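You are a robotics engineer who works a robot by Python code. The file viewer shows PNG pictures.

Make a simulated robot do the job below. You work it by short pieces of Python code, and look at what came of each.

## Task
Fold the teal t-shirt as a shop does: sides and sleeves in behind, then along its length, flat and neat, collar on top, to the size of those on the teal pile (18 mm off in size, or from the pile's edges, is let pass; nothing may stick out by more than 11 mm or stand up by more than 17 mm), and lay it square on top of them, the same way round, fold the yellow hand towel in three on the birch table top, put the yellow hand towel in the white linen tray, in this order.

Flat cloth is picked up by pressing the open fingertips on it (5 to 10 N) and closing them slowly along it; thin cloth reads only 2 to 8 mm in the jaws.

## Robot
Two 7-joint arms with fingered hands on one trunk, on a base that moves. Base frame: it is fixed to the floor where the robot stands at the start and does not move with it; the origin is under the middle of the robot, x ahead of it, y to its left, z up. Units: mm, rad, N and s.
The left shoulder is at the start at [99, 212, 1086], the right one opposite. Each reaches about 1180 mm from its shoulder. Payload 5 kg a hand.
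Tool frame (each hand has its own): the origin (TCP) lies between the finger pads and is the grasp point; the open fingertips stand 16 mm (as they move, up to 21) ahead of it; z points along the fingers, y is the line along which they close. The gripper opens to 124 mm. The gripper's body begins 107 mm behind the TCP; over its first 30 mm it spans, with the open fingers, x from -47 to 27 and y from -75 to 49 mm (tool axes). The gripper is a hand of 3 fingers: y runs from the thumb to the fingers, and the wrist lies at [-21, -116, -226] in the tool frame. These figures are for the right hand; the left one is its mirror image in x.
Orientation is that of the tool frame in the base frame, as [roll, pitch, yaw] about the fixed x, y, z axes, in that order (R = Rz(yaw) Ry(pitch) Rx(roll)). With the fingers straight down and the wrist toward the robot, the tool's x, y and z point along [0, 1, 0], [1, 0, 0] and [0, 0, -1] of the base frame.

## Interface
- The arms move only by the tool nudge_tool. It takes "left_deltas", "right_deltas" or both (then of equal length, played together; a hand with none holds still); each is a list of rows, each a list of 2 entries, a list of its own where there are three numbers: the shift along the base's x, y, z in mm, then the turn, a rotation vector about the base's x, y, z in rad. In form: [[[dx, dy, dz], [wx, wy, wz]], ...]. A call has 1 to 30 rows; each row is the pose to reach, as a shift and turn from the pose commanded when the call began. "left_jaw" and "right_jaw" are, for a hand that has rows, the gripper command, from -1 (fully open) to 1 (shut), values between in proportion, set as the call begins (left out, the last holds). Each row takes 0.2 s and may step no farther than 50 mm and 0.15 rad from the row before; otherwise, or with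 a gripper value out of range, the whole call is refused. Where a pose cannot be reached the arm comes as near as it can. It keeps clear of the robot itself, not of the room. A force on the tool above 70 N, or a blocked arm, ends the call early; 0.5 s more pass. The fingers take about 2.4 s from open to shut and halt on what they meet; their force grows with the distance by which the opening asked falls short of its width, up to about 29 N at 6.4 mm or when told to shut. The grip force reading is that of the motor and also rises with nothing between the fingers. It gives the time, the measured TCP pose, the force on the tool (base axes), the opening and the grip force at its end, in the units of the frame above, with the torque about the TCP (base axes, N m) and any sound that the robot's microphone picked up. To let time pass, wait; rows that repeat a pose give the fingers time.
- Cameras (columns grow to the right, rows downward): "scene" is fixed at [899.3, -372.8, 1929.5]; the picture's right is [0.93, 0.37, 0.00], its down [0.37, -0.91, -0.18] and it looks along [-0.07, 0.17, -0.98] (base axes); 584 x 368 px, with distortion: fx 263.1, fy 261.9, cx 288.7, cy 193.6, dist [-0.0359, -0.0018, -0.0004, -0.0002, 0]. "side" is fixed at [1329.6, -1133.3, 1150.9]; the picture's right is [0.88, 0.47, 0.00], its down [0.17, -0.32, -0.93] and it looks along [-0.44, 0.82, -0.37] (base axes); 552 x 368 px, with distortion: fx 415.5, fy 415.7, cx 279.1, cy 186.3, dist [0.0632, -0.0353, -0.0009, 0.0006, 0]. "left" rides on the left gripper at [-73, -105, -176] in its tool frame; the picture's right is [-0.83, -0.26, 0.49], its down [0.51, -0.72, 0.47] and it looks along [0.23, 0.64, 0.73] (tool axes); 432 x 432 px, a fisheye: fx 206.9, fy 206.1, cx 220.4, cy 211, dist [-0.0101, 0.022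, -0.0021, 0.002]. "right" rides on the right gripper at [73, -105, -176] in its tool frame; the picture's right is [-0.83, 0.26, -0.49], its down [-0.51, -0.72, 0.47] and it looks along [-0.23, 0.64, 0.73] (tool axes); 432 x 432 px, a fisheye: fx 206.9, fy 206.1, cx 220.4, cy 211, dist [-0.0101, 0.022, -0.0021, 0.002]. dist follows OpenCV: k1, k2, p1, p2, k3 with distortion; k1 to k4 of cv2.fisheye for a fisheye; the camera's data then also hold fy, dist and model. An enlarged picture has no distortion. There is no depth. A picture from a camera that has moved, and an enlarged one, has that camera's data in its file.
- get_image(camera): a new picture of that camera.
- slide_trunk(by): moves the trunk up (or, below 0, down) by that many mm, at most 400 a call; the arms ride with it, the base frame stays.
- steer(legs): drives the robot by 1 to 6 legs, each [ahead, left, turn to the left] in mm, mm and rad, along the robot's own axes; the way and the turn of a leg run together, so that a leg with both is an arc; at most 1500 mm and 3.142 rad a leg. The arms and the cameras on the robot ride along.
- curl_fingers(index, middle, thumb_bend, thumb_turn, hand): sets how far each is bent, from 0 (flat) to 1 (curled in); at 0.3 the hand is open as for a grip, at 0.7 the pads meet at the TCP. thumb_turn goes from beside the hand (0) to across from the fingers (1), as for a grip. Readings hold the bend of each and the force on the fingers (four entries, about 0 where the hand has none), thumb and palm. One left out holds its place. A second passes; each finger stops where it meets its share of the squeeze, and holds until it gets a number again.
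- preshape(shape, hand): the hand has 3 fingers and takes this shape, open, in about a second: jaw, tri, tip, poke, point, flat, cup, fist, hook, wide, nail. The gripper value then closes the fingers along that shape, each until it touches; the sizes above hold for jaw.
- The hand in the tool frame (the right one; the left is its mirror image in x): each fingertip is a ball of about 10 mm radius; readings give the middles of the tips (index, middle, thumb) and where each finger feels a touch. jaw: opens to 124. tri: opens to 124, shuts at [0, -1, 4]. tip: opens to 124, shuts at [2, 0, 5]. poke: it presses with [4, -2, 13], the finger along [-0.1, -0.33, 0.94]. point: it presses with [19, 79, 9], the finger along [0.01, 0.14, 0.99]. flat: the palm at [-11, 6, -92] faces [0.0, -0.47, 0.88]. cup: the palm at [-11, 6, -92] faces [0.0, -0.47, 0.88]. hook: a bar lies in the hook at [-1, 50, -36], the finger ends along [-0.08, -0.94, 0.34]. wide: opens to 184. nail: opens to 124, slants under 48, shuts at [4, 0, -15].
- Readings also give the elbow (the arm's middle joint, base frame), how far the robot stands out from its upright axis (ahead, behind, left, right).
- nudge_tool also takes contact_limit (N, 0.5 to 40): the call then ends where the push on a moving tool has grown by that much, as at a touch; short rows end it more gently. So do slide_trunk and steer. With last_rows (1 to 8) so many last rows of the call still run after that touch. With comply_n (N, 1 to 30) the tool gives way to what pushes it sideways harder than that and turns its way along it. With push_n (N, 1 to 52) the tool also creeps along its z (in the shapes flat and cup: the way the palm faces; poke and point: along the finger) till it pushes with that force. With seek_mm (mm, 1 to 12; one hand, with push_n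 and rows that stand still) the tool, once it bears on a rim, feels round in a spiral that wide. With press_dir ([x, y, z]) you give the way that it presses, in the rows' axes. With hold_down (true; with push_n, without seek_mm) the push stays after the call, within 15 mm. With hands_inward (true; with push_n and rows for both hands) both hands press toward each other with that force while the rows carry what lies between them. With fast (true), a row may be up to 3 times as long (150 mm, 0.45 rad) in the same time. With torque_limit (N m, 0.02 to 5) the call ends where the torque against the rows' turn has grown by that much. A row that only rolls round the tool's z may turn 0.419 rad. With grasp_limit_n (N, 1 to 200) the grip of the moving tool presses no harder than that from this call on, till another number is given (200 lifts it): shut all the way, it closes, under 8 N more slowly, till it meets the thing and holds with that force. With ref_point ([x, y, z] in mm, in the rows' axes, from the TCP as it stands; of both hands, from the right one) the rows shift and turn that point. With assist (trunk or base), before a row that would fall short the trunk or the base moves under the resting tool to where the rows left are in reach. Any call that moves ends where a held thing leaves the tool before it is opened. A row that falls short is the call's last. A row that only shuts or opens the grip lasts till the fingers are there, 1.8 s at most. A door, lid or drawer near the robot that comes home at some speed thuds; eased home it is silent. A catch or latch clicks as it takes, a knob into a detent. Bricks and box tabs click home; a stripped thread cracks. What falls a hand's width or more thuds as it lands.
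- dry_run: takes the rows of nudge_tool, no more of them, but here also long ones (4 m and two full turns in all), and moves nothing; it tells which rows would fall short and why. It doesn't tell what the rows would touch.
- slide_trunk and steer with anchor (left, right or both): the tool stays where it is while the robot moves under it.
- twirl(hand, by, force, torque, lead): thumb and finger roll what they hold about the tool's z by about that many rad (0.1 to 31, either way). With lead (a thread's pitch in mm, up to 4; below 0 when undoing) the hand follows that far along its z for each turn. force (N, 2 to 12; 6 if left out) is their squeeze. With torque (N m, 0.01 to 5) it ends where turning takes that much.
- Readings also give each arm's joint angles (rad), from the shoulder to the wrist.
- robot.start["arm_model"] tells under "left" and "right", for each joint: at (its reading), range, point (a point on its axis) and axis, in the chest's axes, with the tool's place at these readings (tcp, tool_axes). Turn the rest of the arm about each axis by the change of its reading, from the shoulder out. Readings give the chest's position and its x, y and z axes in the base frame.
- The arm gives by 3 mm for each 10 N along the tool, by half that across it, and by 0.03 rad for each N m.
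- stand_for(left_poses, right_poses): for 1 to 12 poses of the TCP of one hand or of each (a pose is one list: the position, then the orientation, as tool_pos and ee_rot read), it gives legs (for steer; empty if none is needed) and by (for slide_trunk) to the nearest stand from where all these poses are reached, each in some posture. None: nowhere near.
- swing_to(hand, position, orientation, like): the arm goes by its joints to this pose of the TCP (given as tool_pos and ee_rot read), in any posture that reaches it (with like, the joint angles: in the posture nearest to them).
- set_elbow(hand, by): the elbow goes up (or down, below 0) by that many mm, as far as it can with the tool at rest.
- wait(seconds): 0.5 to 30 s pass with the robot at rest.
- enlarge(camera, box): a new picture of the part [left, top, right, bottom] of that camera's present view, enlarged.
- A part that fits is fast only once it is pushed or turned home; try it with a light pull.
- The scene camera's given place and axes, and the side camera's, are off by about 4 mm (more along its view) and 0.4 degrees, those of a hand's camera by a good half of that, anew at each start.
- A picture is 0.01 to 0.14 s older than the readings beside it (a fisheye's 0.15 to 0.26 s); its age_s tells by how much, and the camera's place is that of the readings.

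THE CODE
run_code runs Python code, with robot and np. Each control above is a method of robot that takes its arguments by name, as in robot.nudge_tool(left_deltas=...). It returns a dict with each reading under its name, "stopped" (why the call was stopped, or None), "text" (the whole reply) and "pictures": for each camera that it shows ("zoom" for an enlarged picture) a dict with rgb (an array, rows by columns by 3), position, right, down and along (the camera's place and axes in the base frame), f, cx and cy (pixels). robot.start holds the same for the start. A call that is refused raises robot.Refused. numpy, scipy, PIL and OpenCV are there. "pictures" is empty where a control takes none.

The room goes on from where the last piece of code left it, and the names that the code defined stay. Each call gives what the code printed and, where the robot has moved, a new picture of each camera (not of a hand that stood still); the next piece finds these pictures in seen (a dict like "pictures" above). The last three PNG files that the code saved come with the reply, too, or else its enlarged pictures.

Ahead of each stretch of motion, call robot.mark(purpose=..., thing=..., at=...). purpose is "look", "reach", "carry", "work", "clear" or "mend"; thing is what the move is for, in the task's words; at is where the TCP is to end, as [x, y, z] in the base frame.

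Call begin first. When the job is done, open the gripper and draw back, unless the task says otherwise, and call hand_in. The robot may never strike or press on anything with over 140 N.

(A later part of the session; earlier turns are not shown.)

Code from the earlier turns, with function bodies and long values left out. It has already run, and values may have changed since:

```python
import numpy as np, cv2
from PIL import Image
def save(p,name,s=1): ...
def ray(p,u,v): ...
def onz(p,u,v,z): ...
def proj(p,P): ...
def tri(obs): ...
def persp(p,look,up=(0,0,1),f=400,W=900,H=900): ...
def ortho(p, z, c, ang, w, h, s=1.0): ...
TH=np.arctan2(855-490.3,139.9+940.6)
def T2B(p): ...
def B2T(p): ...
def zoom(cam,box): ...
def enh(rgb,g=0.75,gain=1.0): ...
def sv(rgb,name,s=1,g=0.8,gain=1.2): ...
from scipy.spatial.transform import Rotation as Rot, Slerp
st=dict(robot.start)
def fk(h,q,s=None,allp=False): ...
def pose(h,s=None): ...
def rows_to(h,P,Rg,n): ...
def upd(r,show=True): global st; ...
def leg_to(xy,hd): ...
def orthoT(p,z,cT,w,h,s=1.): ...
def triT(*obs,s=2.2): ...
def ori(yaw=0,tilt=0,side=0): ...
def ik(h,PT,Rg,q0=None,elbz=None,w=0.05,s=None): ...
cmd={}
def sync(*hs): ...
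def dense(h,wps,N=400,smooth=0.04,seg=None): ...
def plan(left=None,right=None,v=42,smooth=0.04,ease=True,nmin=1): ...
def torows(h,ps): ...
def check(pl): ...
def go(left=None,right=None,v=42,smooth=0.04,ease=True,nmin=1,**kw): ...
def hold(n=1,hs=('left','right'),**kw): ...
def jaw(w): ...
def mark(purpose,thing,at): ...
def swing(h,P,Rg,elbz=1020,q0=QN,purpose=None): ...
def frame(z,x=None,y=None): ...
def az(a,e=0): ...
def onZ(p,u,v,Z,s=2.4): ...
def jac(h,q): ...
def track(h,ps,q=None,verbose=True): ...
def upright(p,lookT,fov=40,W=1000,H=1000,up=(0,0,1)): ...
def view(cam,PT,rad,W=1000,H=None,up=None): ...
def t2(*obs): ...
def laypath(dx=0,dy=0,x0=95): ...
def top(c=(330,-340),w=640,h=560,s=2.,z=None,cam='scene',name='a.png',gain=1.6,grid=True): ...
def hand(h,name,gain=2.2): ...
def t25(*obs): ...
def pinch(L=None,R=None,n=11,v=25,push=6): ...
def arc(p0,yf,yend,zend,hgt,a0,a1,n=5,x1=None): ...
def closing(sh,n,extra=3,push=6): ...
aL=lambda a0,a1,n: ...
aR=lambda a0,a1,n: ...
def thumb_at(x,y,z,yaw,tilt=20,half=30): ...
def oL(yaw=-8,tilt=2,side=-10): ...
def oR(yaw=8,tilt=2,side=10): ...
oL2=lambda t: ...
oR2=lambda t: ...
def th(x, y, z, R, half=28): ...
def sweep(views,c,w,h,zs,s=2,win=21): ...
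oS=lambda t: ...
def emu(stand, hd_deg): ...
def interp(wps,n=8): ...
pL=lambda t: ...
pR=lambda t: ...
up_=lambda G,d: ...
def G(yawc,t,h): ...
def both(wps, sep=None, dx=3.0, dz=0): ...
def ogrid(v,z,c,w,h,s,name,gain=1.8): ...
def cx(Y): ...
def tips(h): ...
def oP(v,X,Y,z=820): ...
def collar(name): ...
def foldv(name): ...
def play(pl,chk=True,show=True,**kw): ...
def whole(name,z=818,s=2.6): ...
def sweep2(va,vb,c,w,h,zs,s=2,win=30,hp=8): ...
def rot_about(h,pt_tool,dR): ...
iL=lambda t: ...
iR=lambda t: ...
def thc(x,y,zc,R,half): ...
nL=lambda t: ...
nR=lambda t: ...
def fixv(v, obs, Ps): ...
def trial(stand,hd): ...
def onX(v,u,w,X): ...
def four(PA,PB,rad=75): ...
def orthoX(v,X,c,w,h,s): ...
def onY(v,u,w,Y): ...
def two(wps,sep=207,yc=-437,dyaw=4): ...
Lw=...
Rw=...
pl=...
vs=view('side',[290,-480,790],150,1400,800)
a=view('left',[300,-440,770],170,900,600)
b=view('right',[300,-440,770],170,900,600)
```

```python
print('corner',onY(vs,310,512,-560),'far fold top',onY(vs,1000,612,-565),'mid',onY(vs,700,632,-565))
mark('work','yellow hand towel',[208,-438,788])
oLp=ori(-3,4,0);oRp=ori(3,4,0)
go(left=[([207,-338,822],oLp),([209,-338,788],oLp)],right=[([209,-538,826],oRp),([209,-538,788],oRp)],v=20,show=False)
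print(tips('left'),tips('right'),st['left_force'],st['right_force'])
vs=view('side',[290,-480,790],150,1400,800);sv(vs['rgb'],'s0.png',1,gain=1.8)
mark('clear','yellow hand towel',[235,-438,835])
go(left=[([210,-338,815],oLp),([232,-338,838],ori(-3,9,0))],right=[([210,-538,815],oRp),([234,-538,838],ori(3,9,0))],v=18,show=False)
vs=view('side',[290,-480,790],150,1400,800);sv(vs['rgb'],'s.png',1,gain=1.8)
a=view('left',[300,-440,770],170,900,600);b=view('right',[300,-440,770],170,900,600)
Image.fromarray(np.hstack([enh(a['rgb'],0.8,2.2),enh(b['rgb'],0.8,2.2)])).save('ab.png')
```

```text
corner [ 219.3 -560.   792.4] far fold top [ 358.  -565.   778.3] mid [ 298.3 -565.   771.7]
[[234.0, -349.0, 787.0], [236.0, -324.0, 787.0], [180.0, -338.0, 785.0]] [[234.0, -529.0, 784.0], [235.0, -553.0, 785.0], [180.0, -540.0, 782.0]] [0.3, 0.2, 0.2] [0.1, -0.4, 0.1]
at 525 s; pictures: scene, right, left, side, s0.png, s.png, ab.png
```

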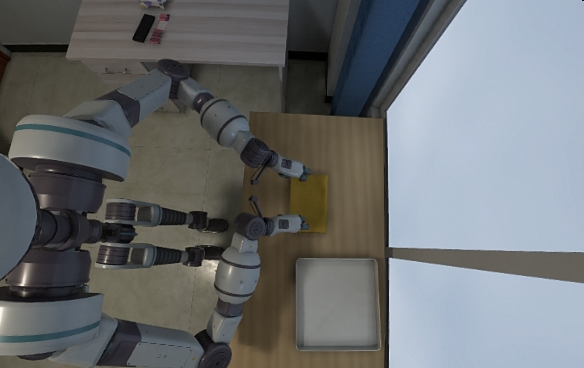

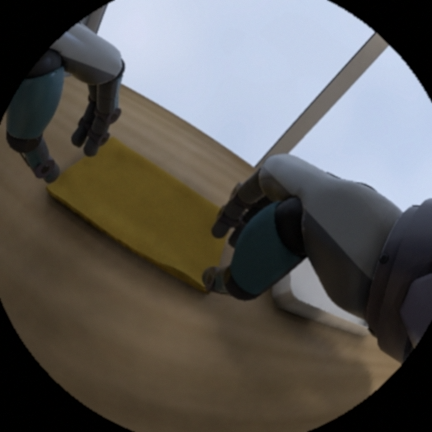

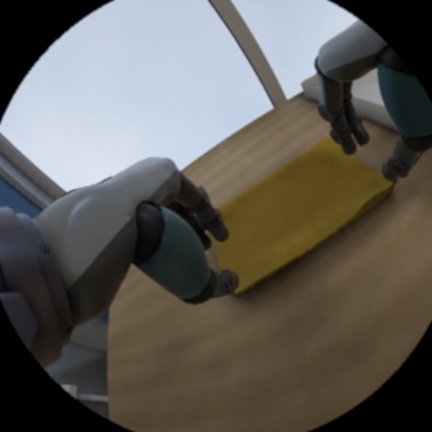

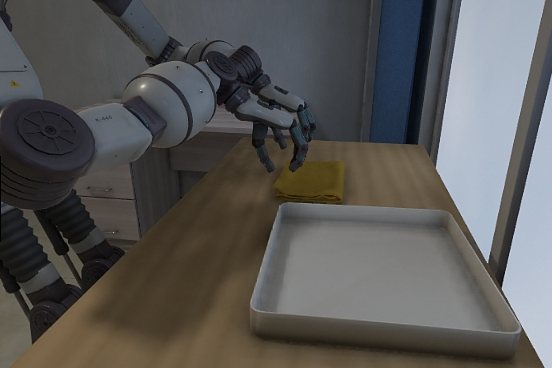

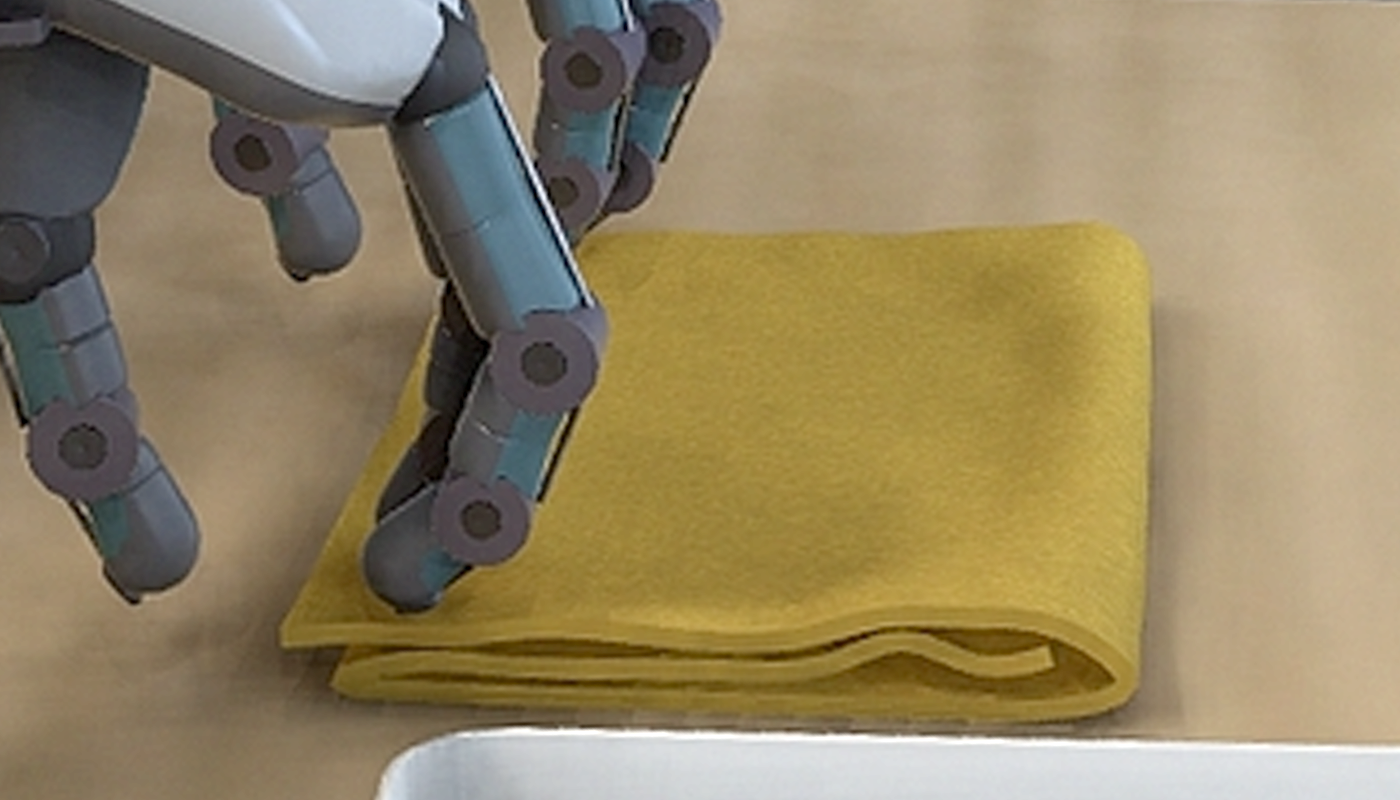

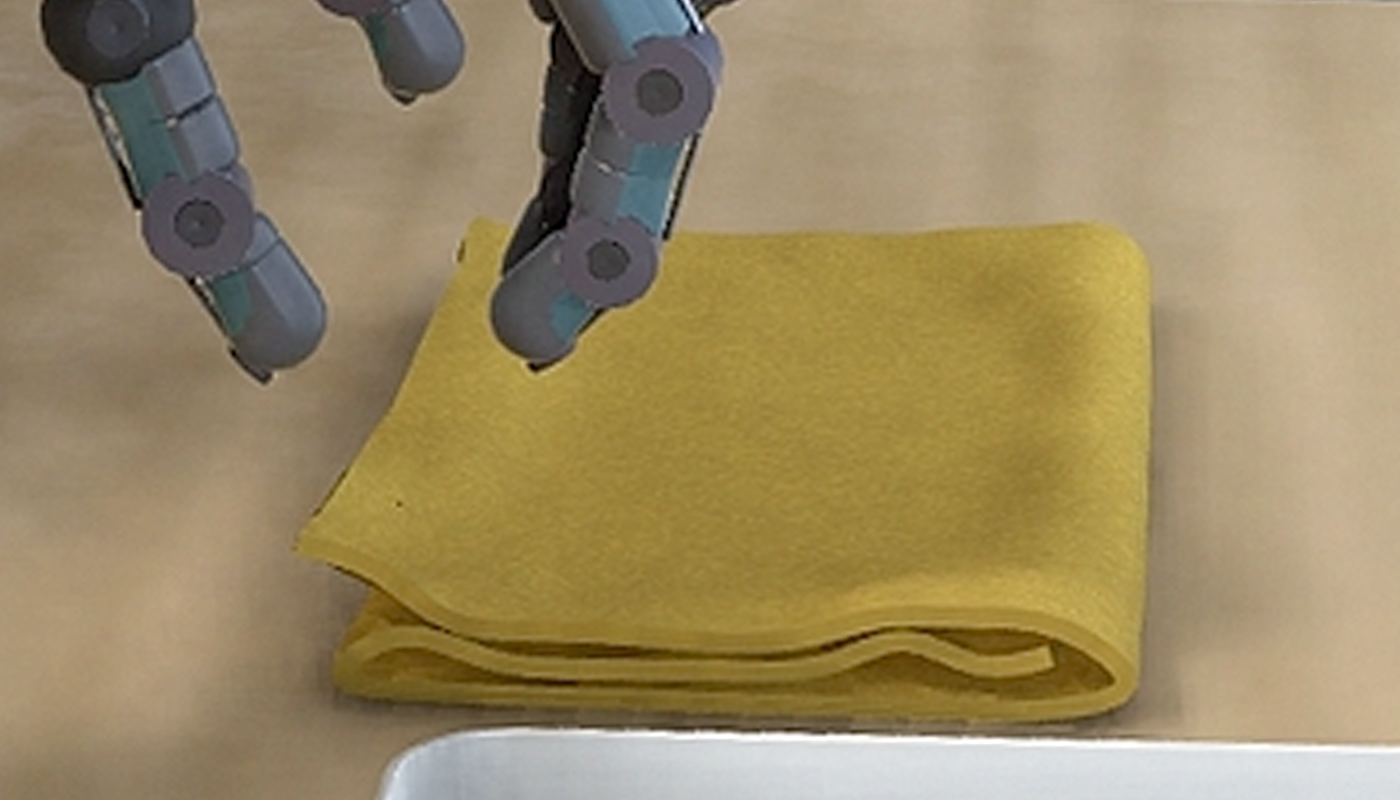

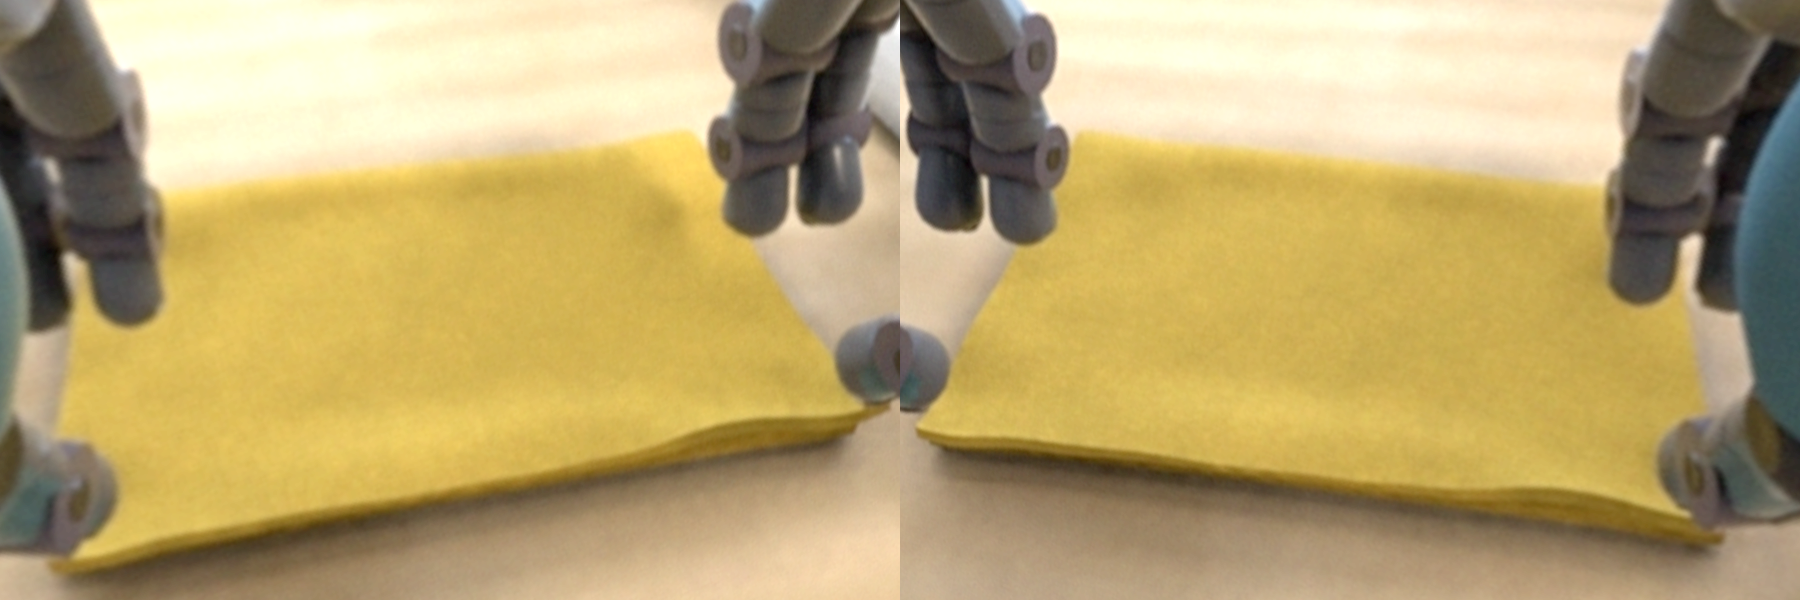

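```python
r=robot.wait(seconds=1.5);upd(r,show=False)
GL=th(203.5,-338,756,ori(-3,9.5,0),half=40.5);GR=th(202.5,-537,756,ori(3,9.5,0),half=40.5)
print(GL[0],GR[0])
mark('reach','yellow hand towel',[243,-438,783])
go(left=[up_(GL,30),up_(GL,1)],right=[up_(GR,30),up_(GR,1)],v=16,show=False,left_jaw=jaw(59),right_jaw=jaw(59),grasp_limit_n=18)
hold(3,push_n=4,show=False)
print(tips('left'),tips('right'),st['left_force'],st['right_force'],st['left_finger forces'],st['right_finger forces'])
vs=view('side',[270,-500,785],110,1400,800);sv(vs['rgb'],'s.png',1,gain=1.8)
V=four([245,-338,770],[245,-537,770],rad=70)
T2=top((440,-855),460,440,2,798,'scene','t.png')
```

```text
[np.float64(242.73053856621755), np.float64(-340.05598540633315), np.float64(783.3984256864527)] [np.float64(241.73053856621755), np.float64(-534.9440145936669), np.float64(783.3984256864527)]
[[282.0, -350.0, 785.0], [285.0, -324.0, 786.0], [204.0, -337.0, 774.0]] [[282.0, -525.0, 784.0], [283.0, -549.0, 785.0], [205.0, -537.0, 773.0]] [-0.5, -0.3, 3.3] [-0.7, -0.2, 4.1] [0.0, 0.0, 0.1, 0.0, 3.5, 0.1] [0.0, 0.0, 0.0, 0.0, 4.4, 0.1]
at 528 s; pictures: scene, right, left, side, s.png, f.png, t.png
```

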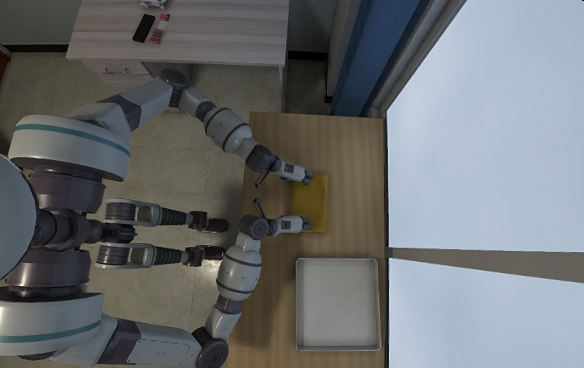

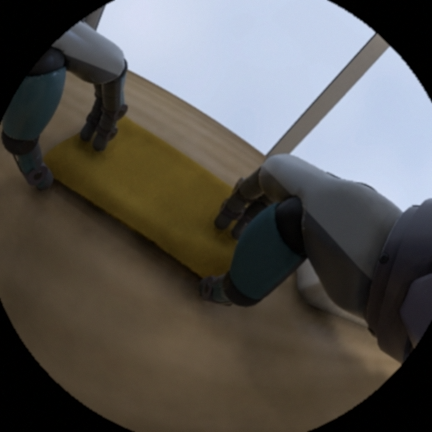

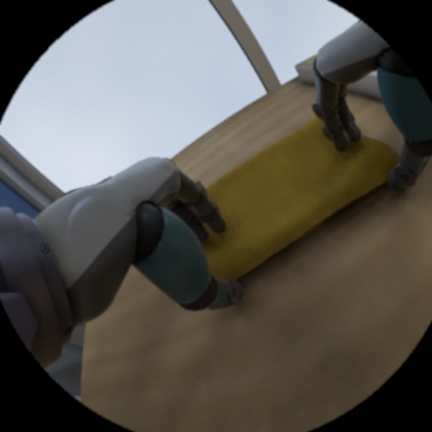

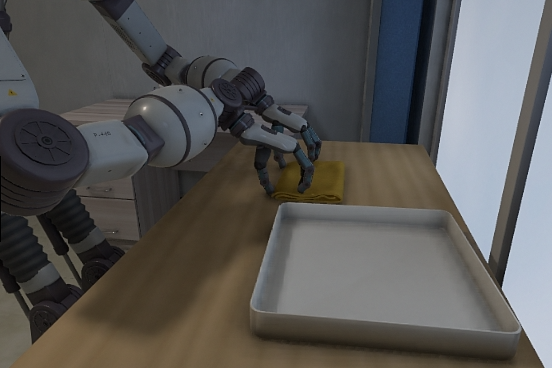

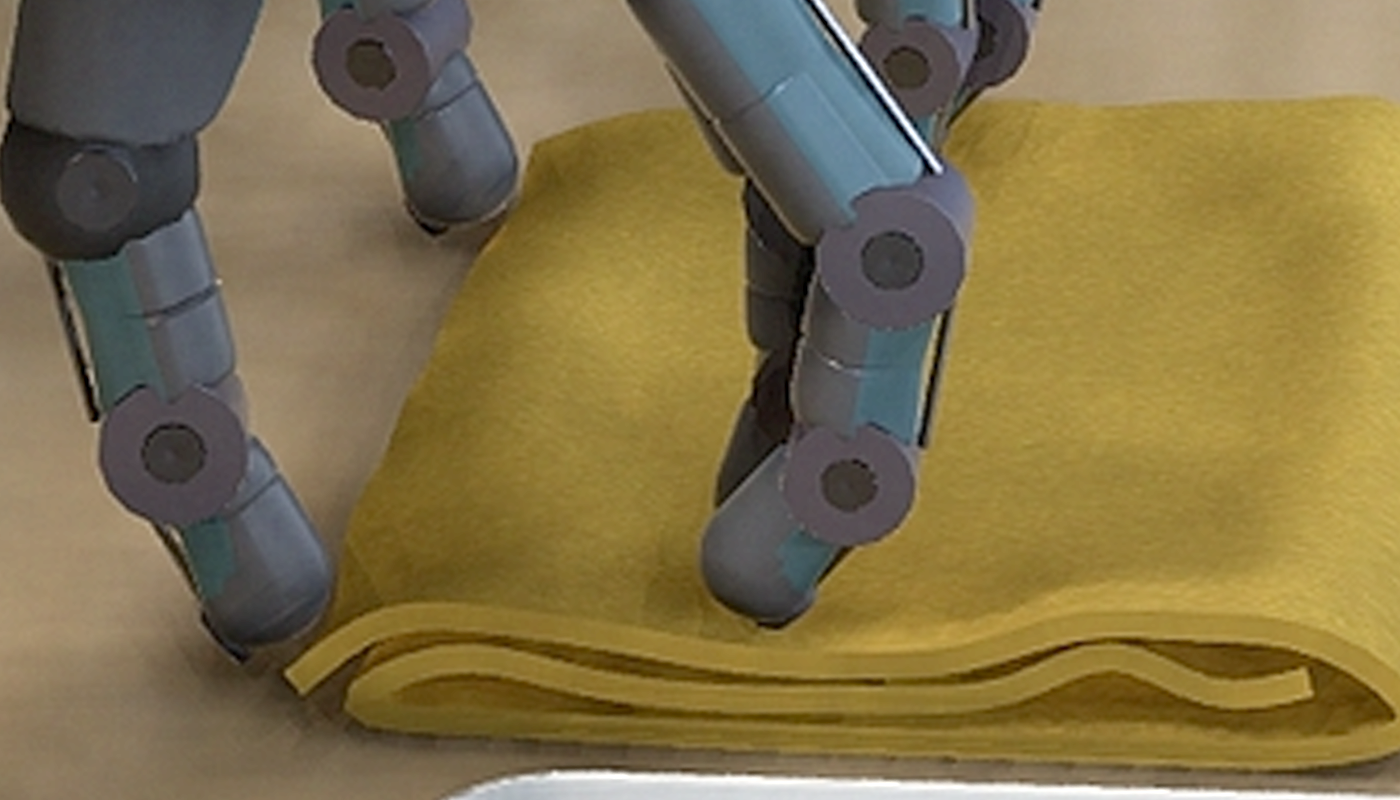

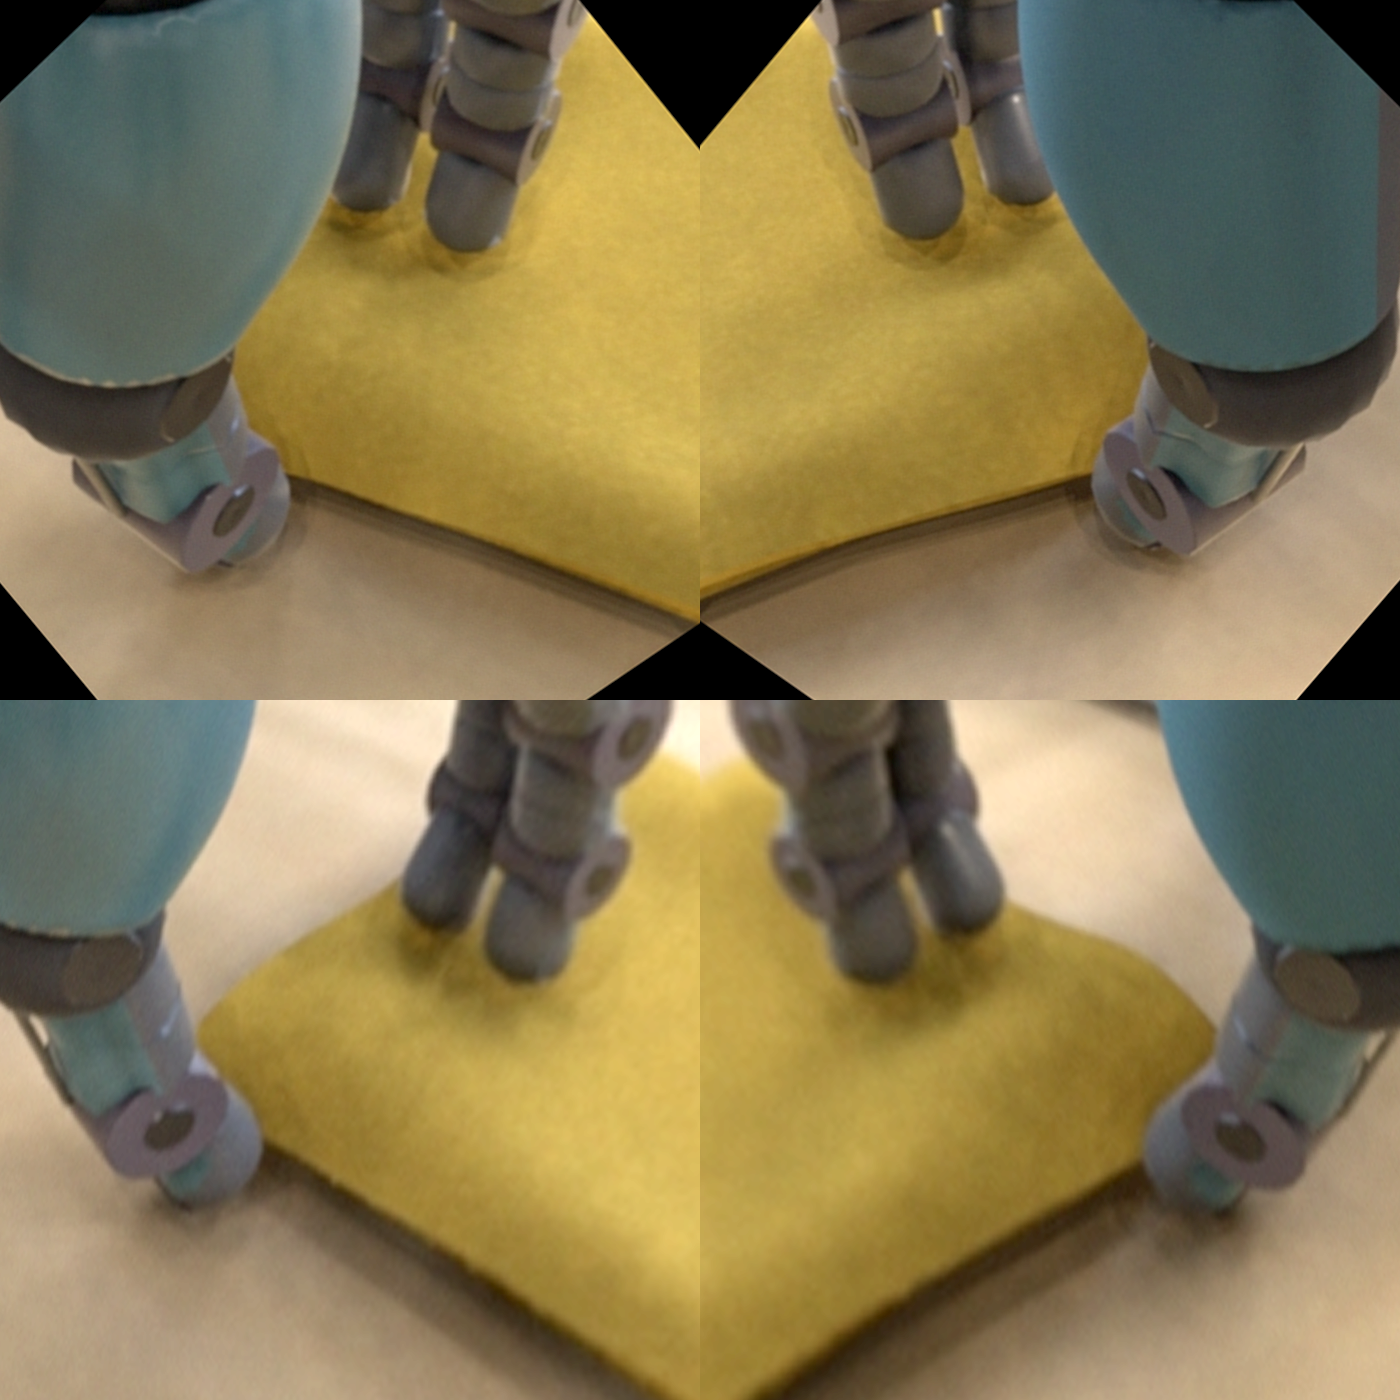

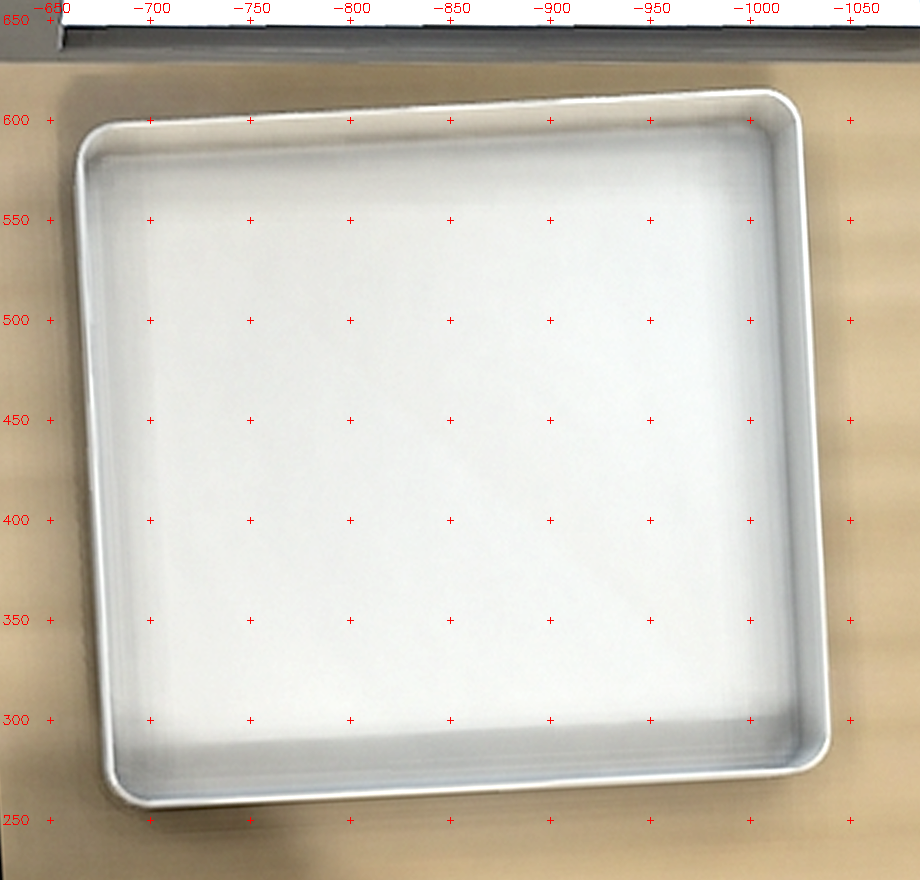

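```python
pl={}
for h,yw in(('left',-3),('right',3)):
    p0,r0=cmd[h];ax=Rot.from_euler('z',TH+np.radians(yw)).apply([0,-1,0])
    pl[h]=[(p0+np.array([d,0,dz]),Rot.from_rotvec(ax*np.radians(t))*r0) for d,t,dz in((4,.7,0),(9,1.7,-.2),(13,3,-.4),(17,4.5,-.5),(19,5.5,-.6),(20,6,-.6),(20,6,-.6),(20,6,-.6),(20,6,-.6))]
print((pl['left'][-1][1]*ori(-3,15.5,0).inv()).magnitude())
play(pl,chk=False,left_jaw=1,right_jaw=1,push_n=4)
print(tips('left'),tips('right'))
vs=view('side',[280,-500,785],110,1400,800);sv(vs['rgb'],'s.png',1,gain=1.8)
V=four([262,-338,775],[262,-537,775],rad=70)
```

```text
0.009670447159045154
t 530.7 stopped: None
  left T [ 263.5 -339.3  784.1] F [ 0.8 -0.2  4.7] w 6.6 gf 12.5 ff [0.1, 0.0, 0.0, 0.0, 0.5, 0.0] elb [-268.  -60. 1001.] q [0.31, 0.84, -0.48, 2.02, 0.09, -0.86, 0.85]
  right T [ 261.7 -535.6  783.7] F [-0.7  0.7  2.8] w 10.2 gf 0.0 ff [0.0, 0.0, 0.1, 0.0, 0.6, 0.1] elb [ -44. -988.  969.] q [0.93, 0.4, -1.32, 1.87, -0.17, -1.37, 1.34]
  | left joints allow a turn about the tool's z of: [0.873, -1.047] | right joints allow a turn about the tool's z of: [1.745, -1.571] | stops so far: 1, the hardest at 94 N
[[276.0, -349.0, 782.0], [275.0, -324.0, 780.0], [243.0, -338.0, 774.0]] [[275.0, -526.0, 782.0], [277.0, -550.0, 782.0], [242.0, -537.0, 774.0]]
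at 532 s; pictures: scene, right, left, side, s.png, f.png
```

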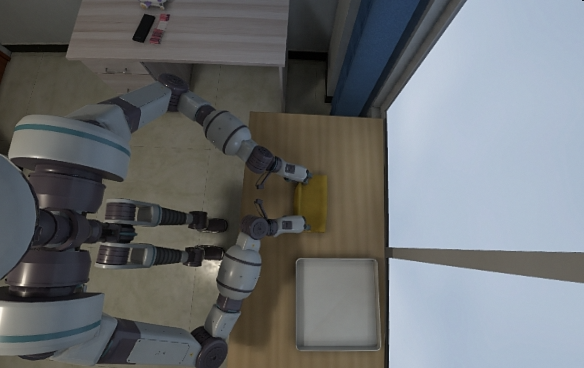

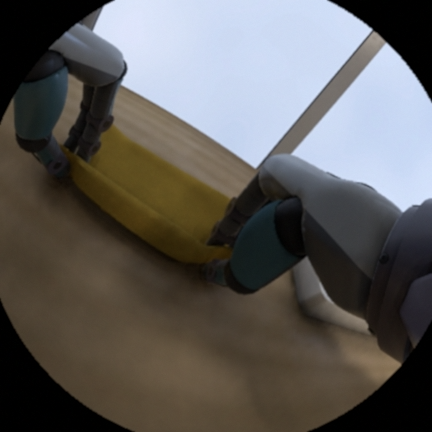

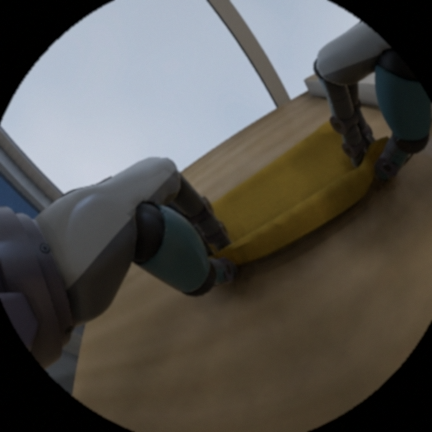

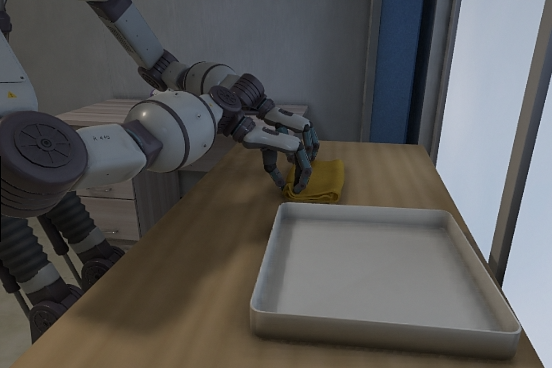

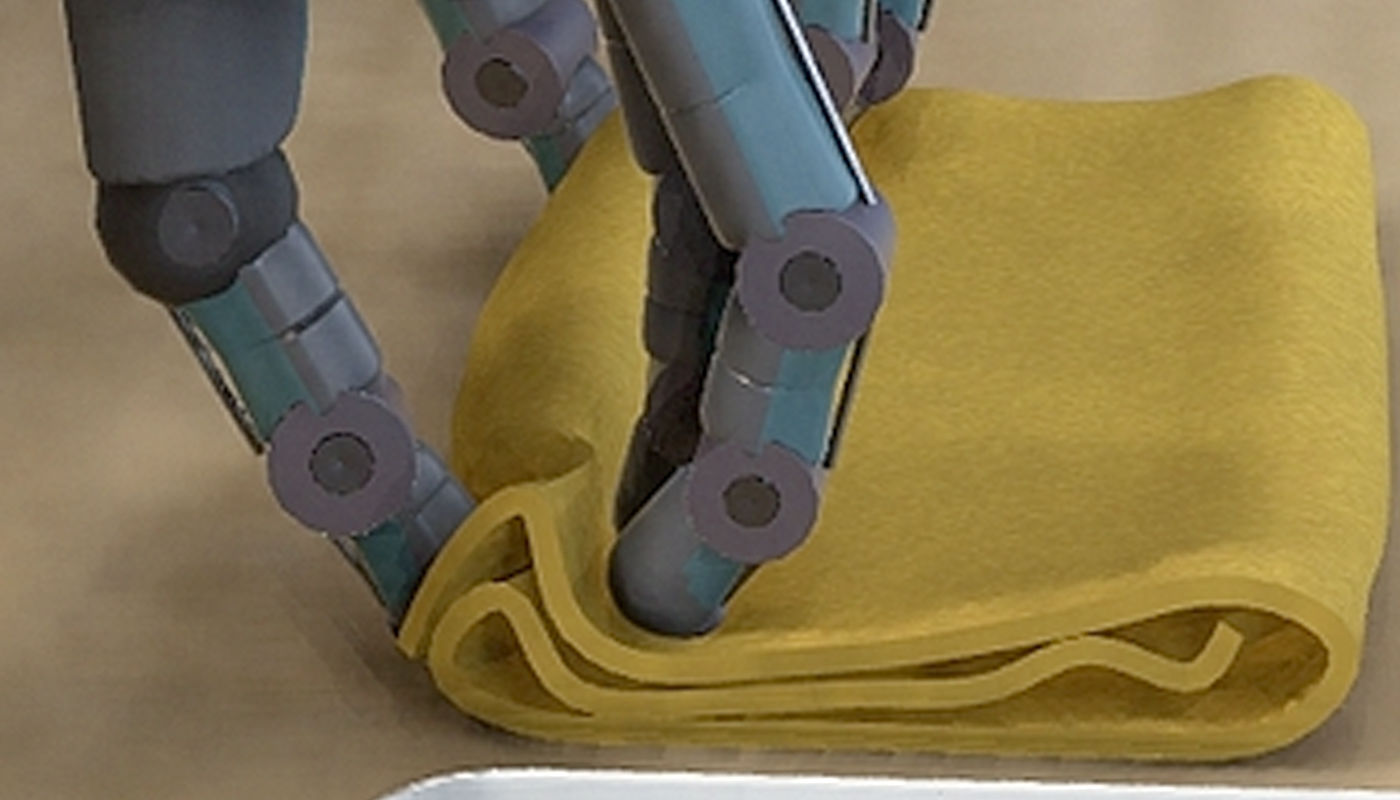

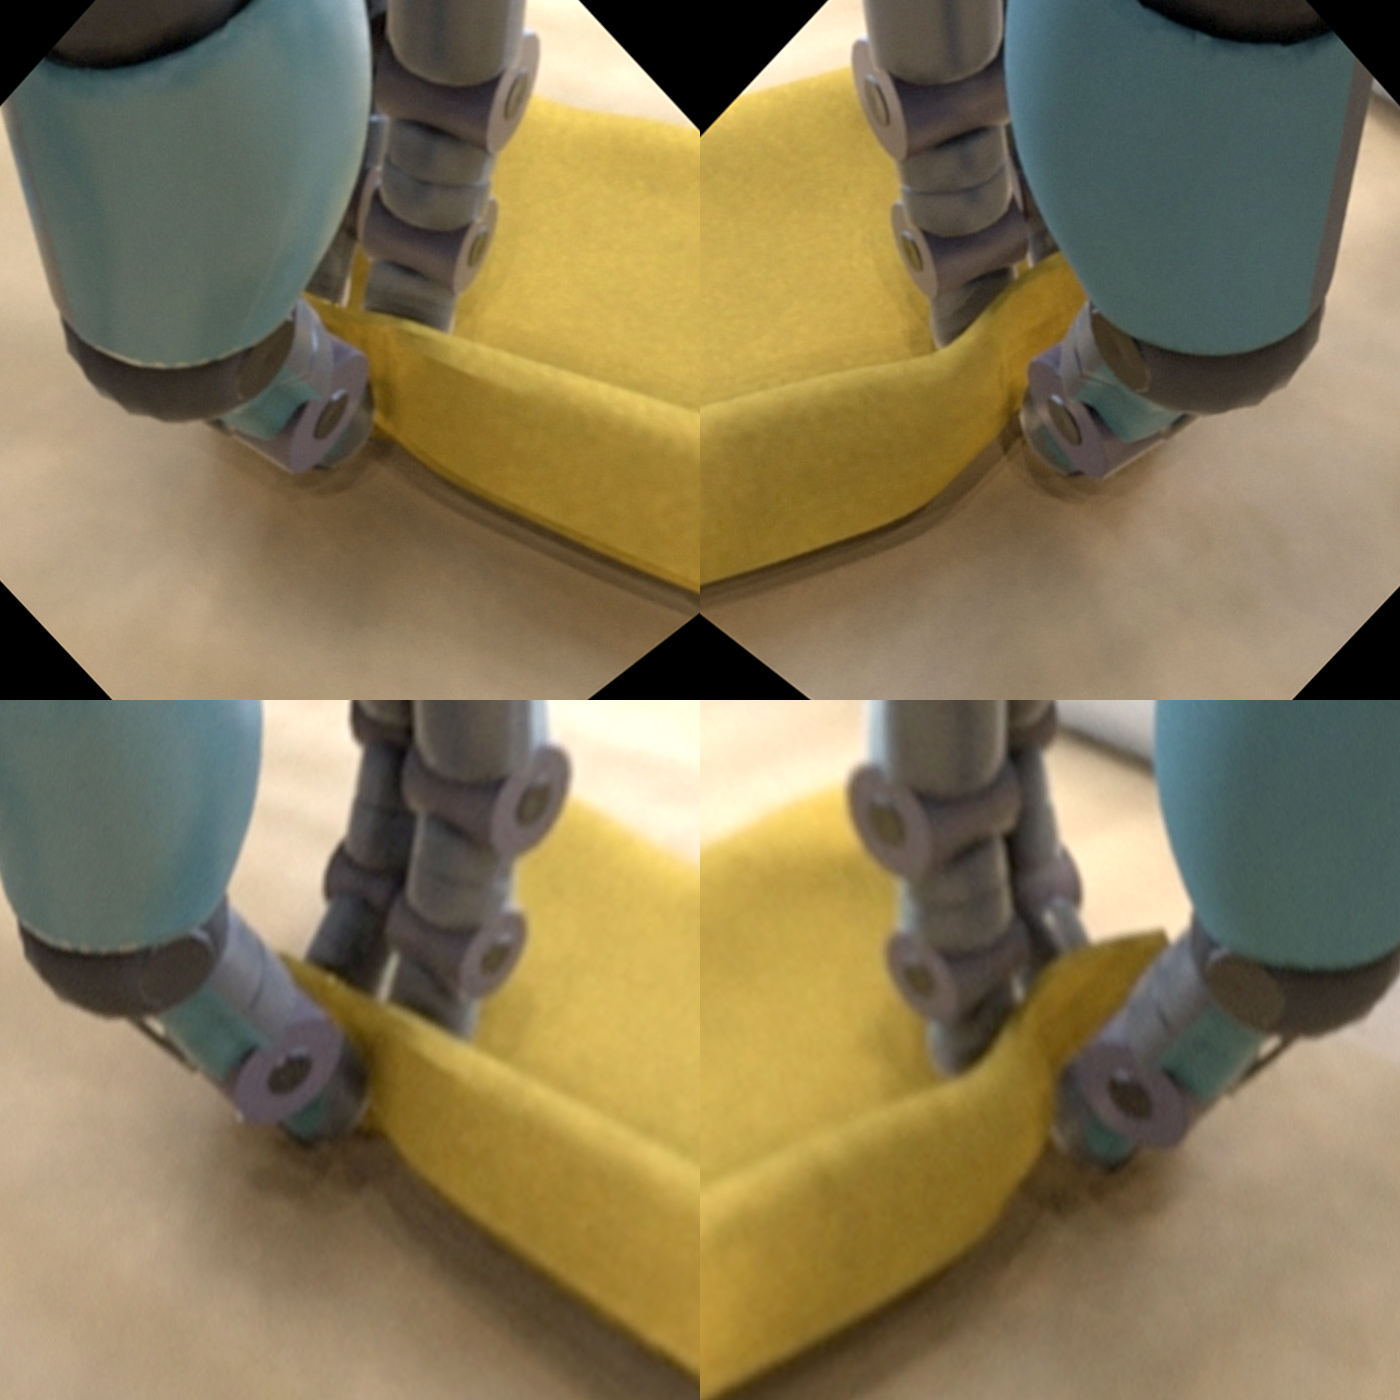

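```python
mark('carry','yellow hand towel',[270,-438,835])
pl={h:[(cmd[h][0]+np.array(d),cmd[h][1]) for d in ([0,0,0],[0,0,0],[0,0,0],[0,0,1],[0,0,7],[2,0,18],[5,0,34],[9,0,50])] for h in('left','right')}
play(pl,chk=False)
print(tips('left'),tips('right'))
vs=view('side',[290,-500,800],120,1400,800);sv(vs['rgb'],'s.png',1,gain=1.8)
V=four([272,-338,815],[272,-537,815],rad=80)
```

```text
t 533.7 stopped: None
  left T [ 272.2 -339.5  831.8] F [-0.4 -1.4 -0.7] w 0.2 gf 17.7 ff [0.0, 0.0, 0.1, 0.0, 0.1, 0.0] elb [-255.  -48. 1017.] q [0.36, 0.88, -0.46, 2.09, 0.17, -0.94, 0.83]
  right T [ 271.6 -536.7  831.1] F [-0.2  0.   0.2] w 1.4 gf 18.5 ff [0.1, 0.0, 0.0, 0.1, 0.0, 0.0] elb [ -24. -988.  982.] q [0.97, 0.41, -1.29, 1.93, -0.11, -1.44, 1.29]
  | left joints allow a turn about the tool's z of: [4.538, -1.222] | right joints allow a turn about the tool's z of: [1.571, -4.887] | stops so far: 1, the hardest at 94 N
[[280.0, -348.0, 829.0], [280.0, -325.0, 827.0], [256.0, -341.0, 823.0]] [[279.0, -528.0, 828.0], [280.0, -552.0, 829.0], [255.0, -537.0, 823.0]]
at 534 s; pictures: scene, right, left, side, s.png, f.png
```

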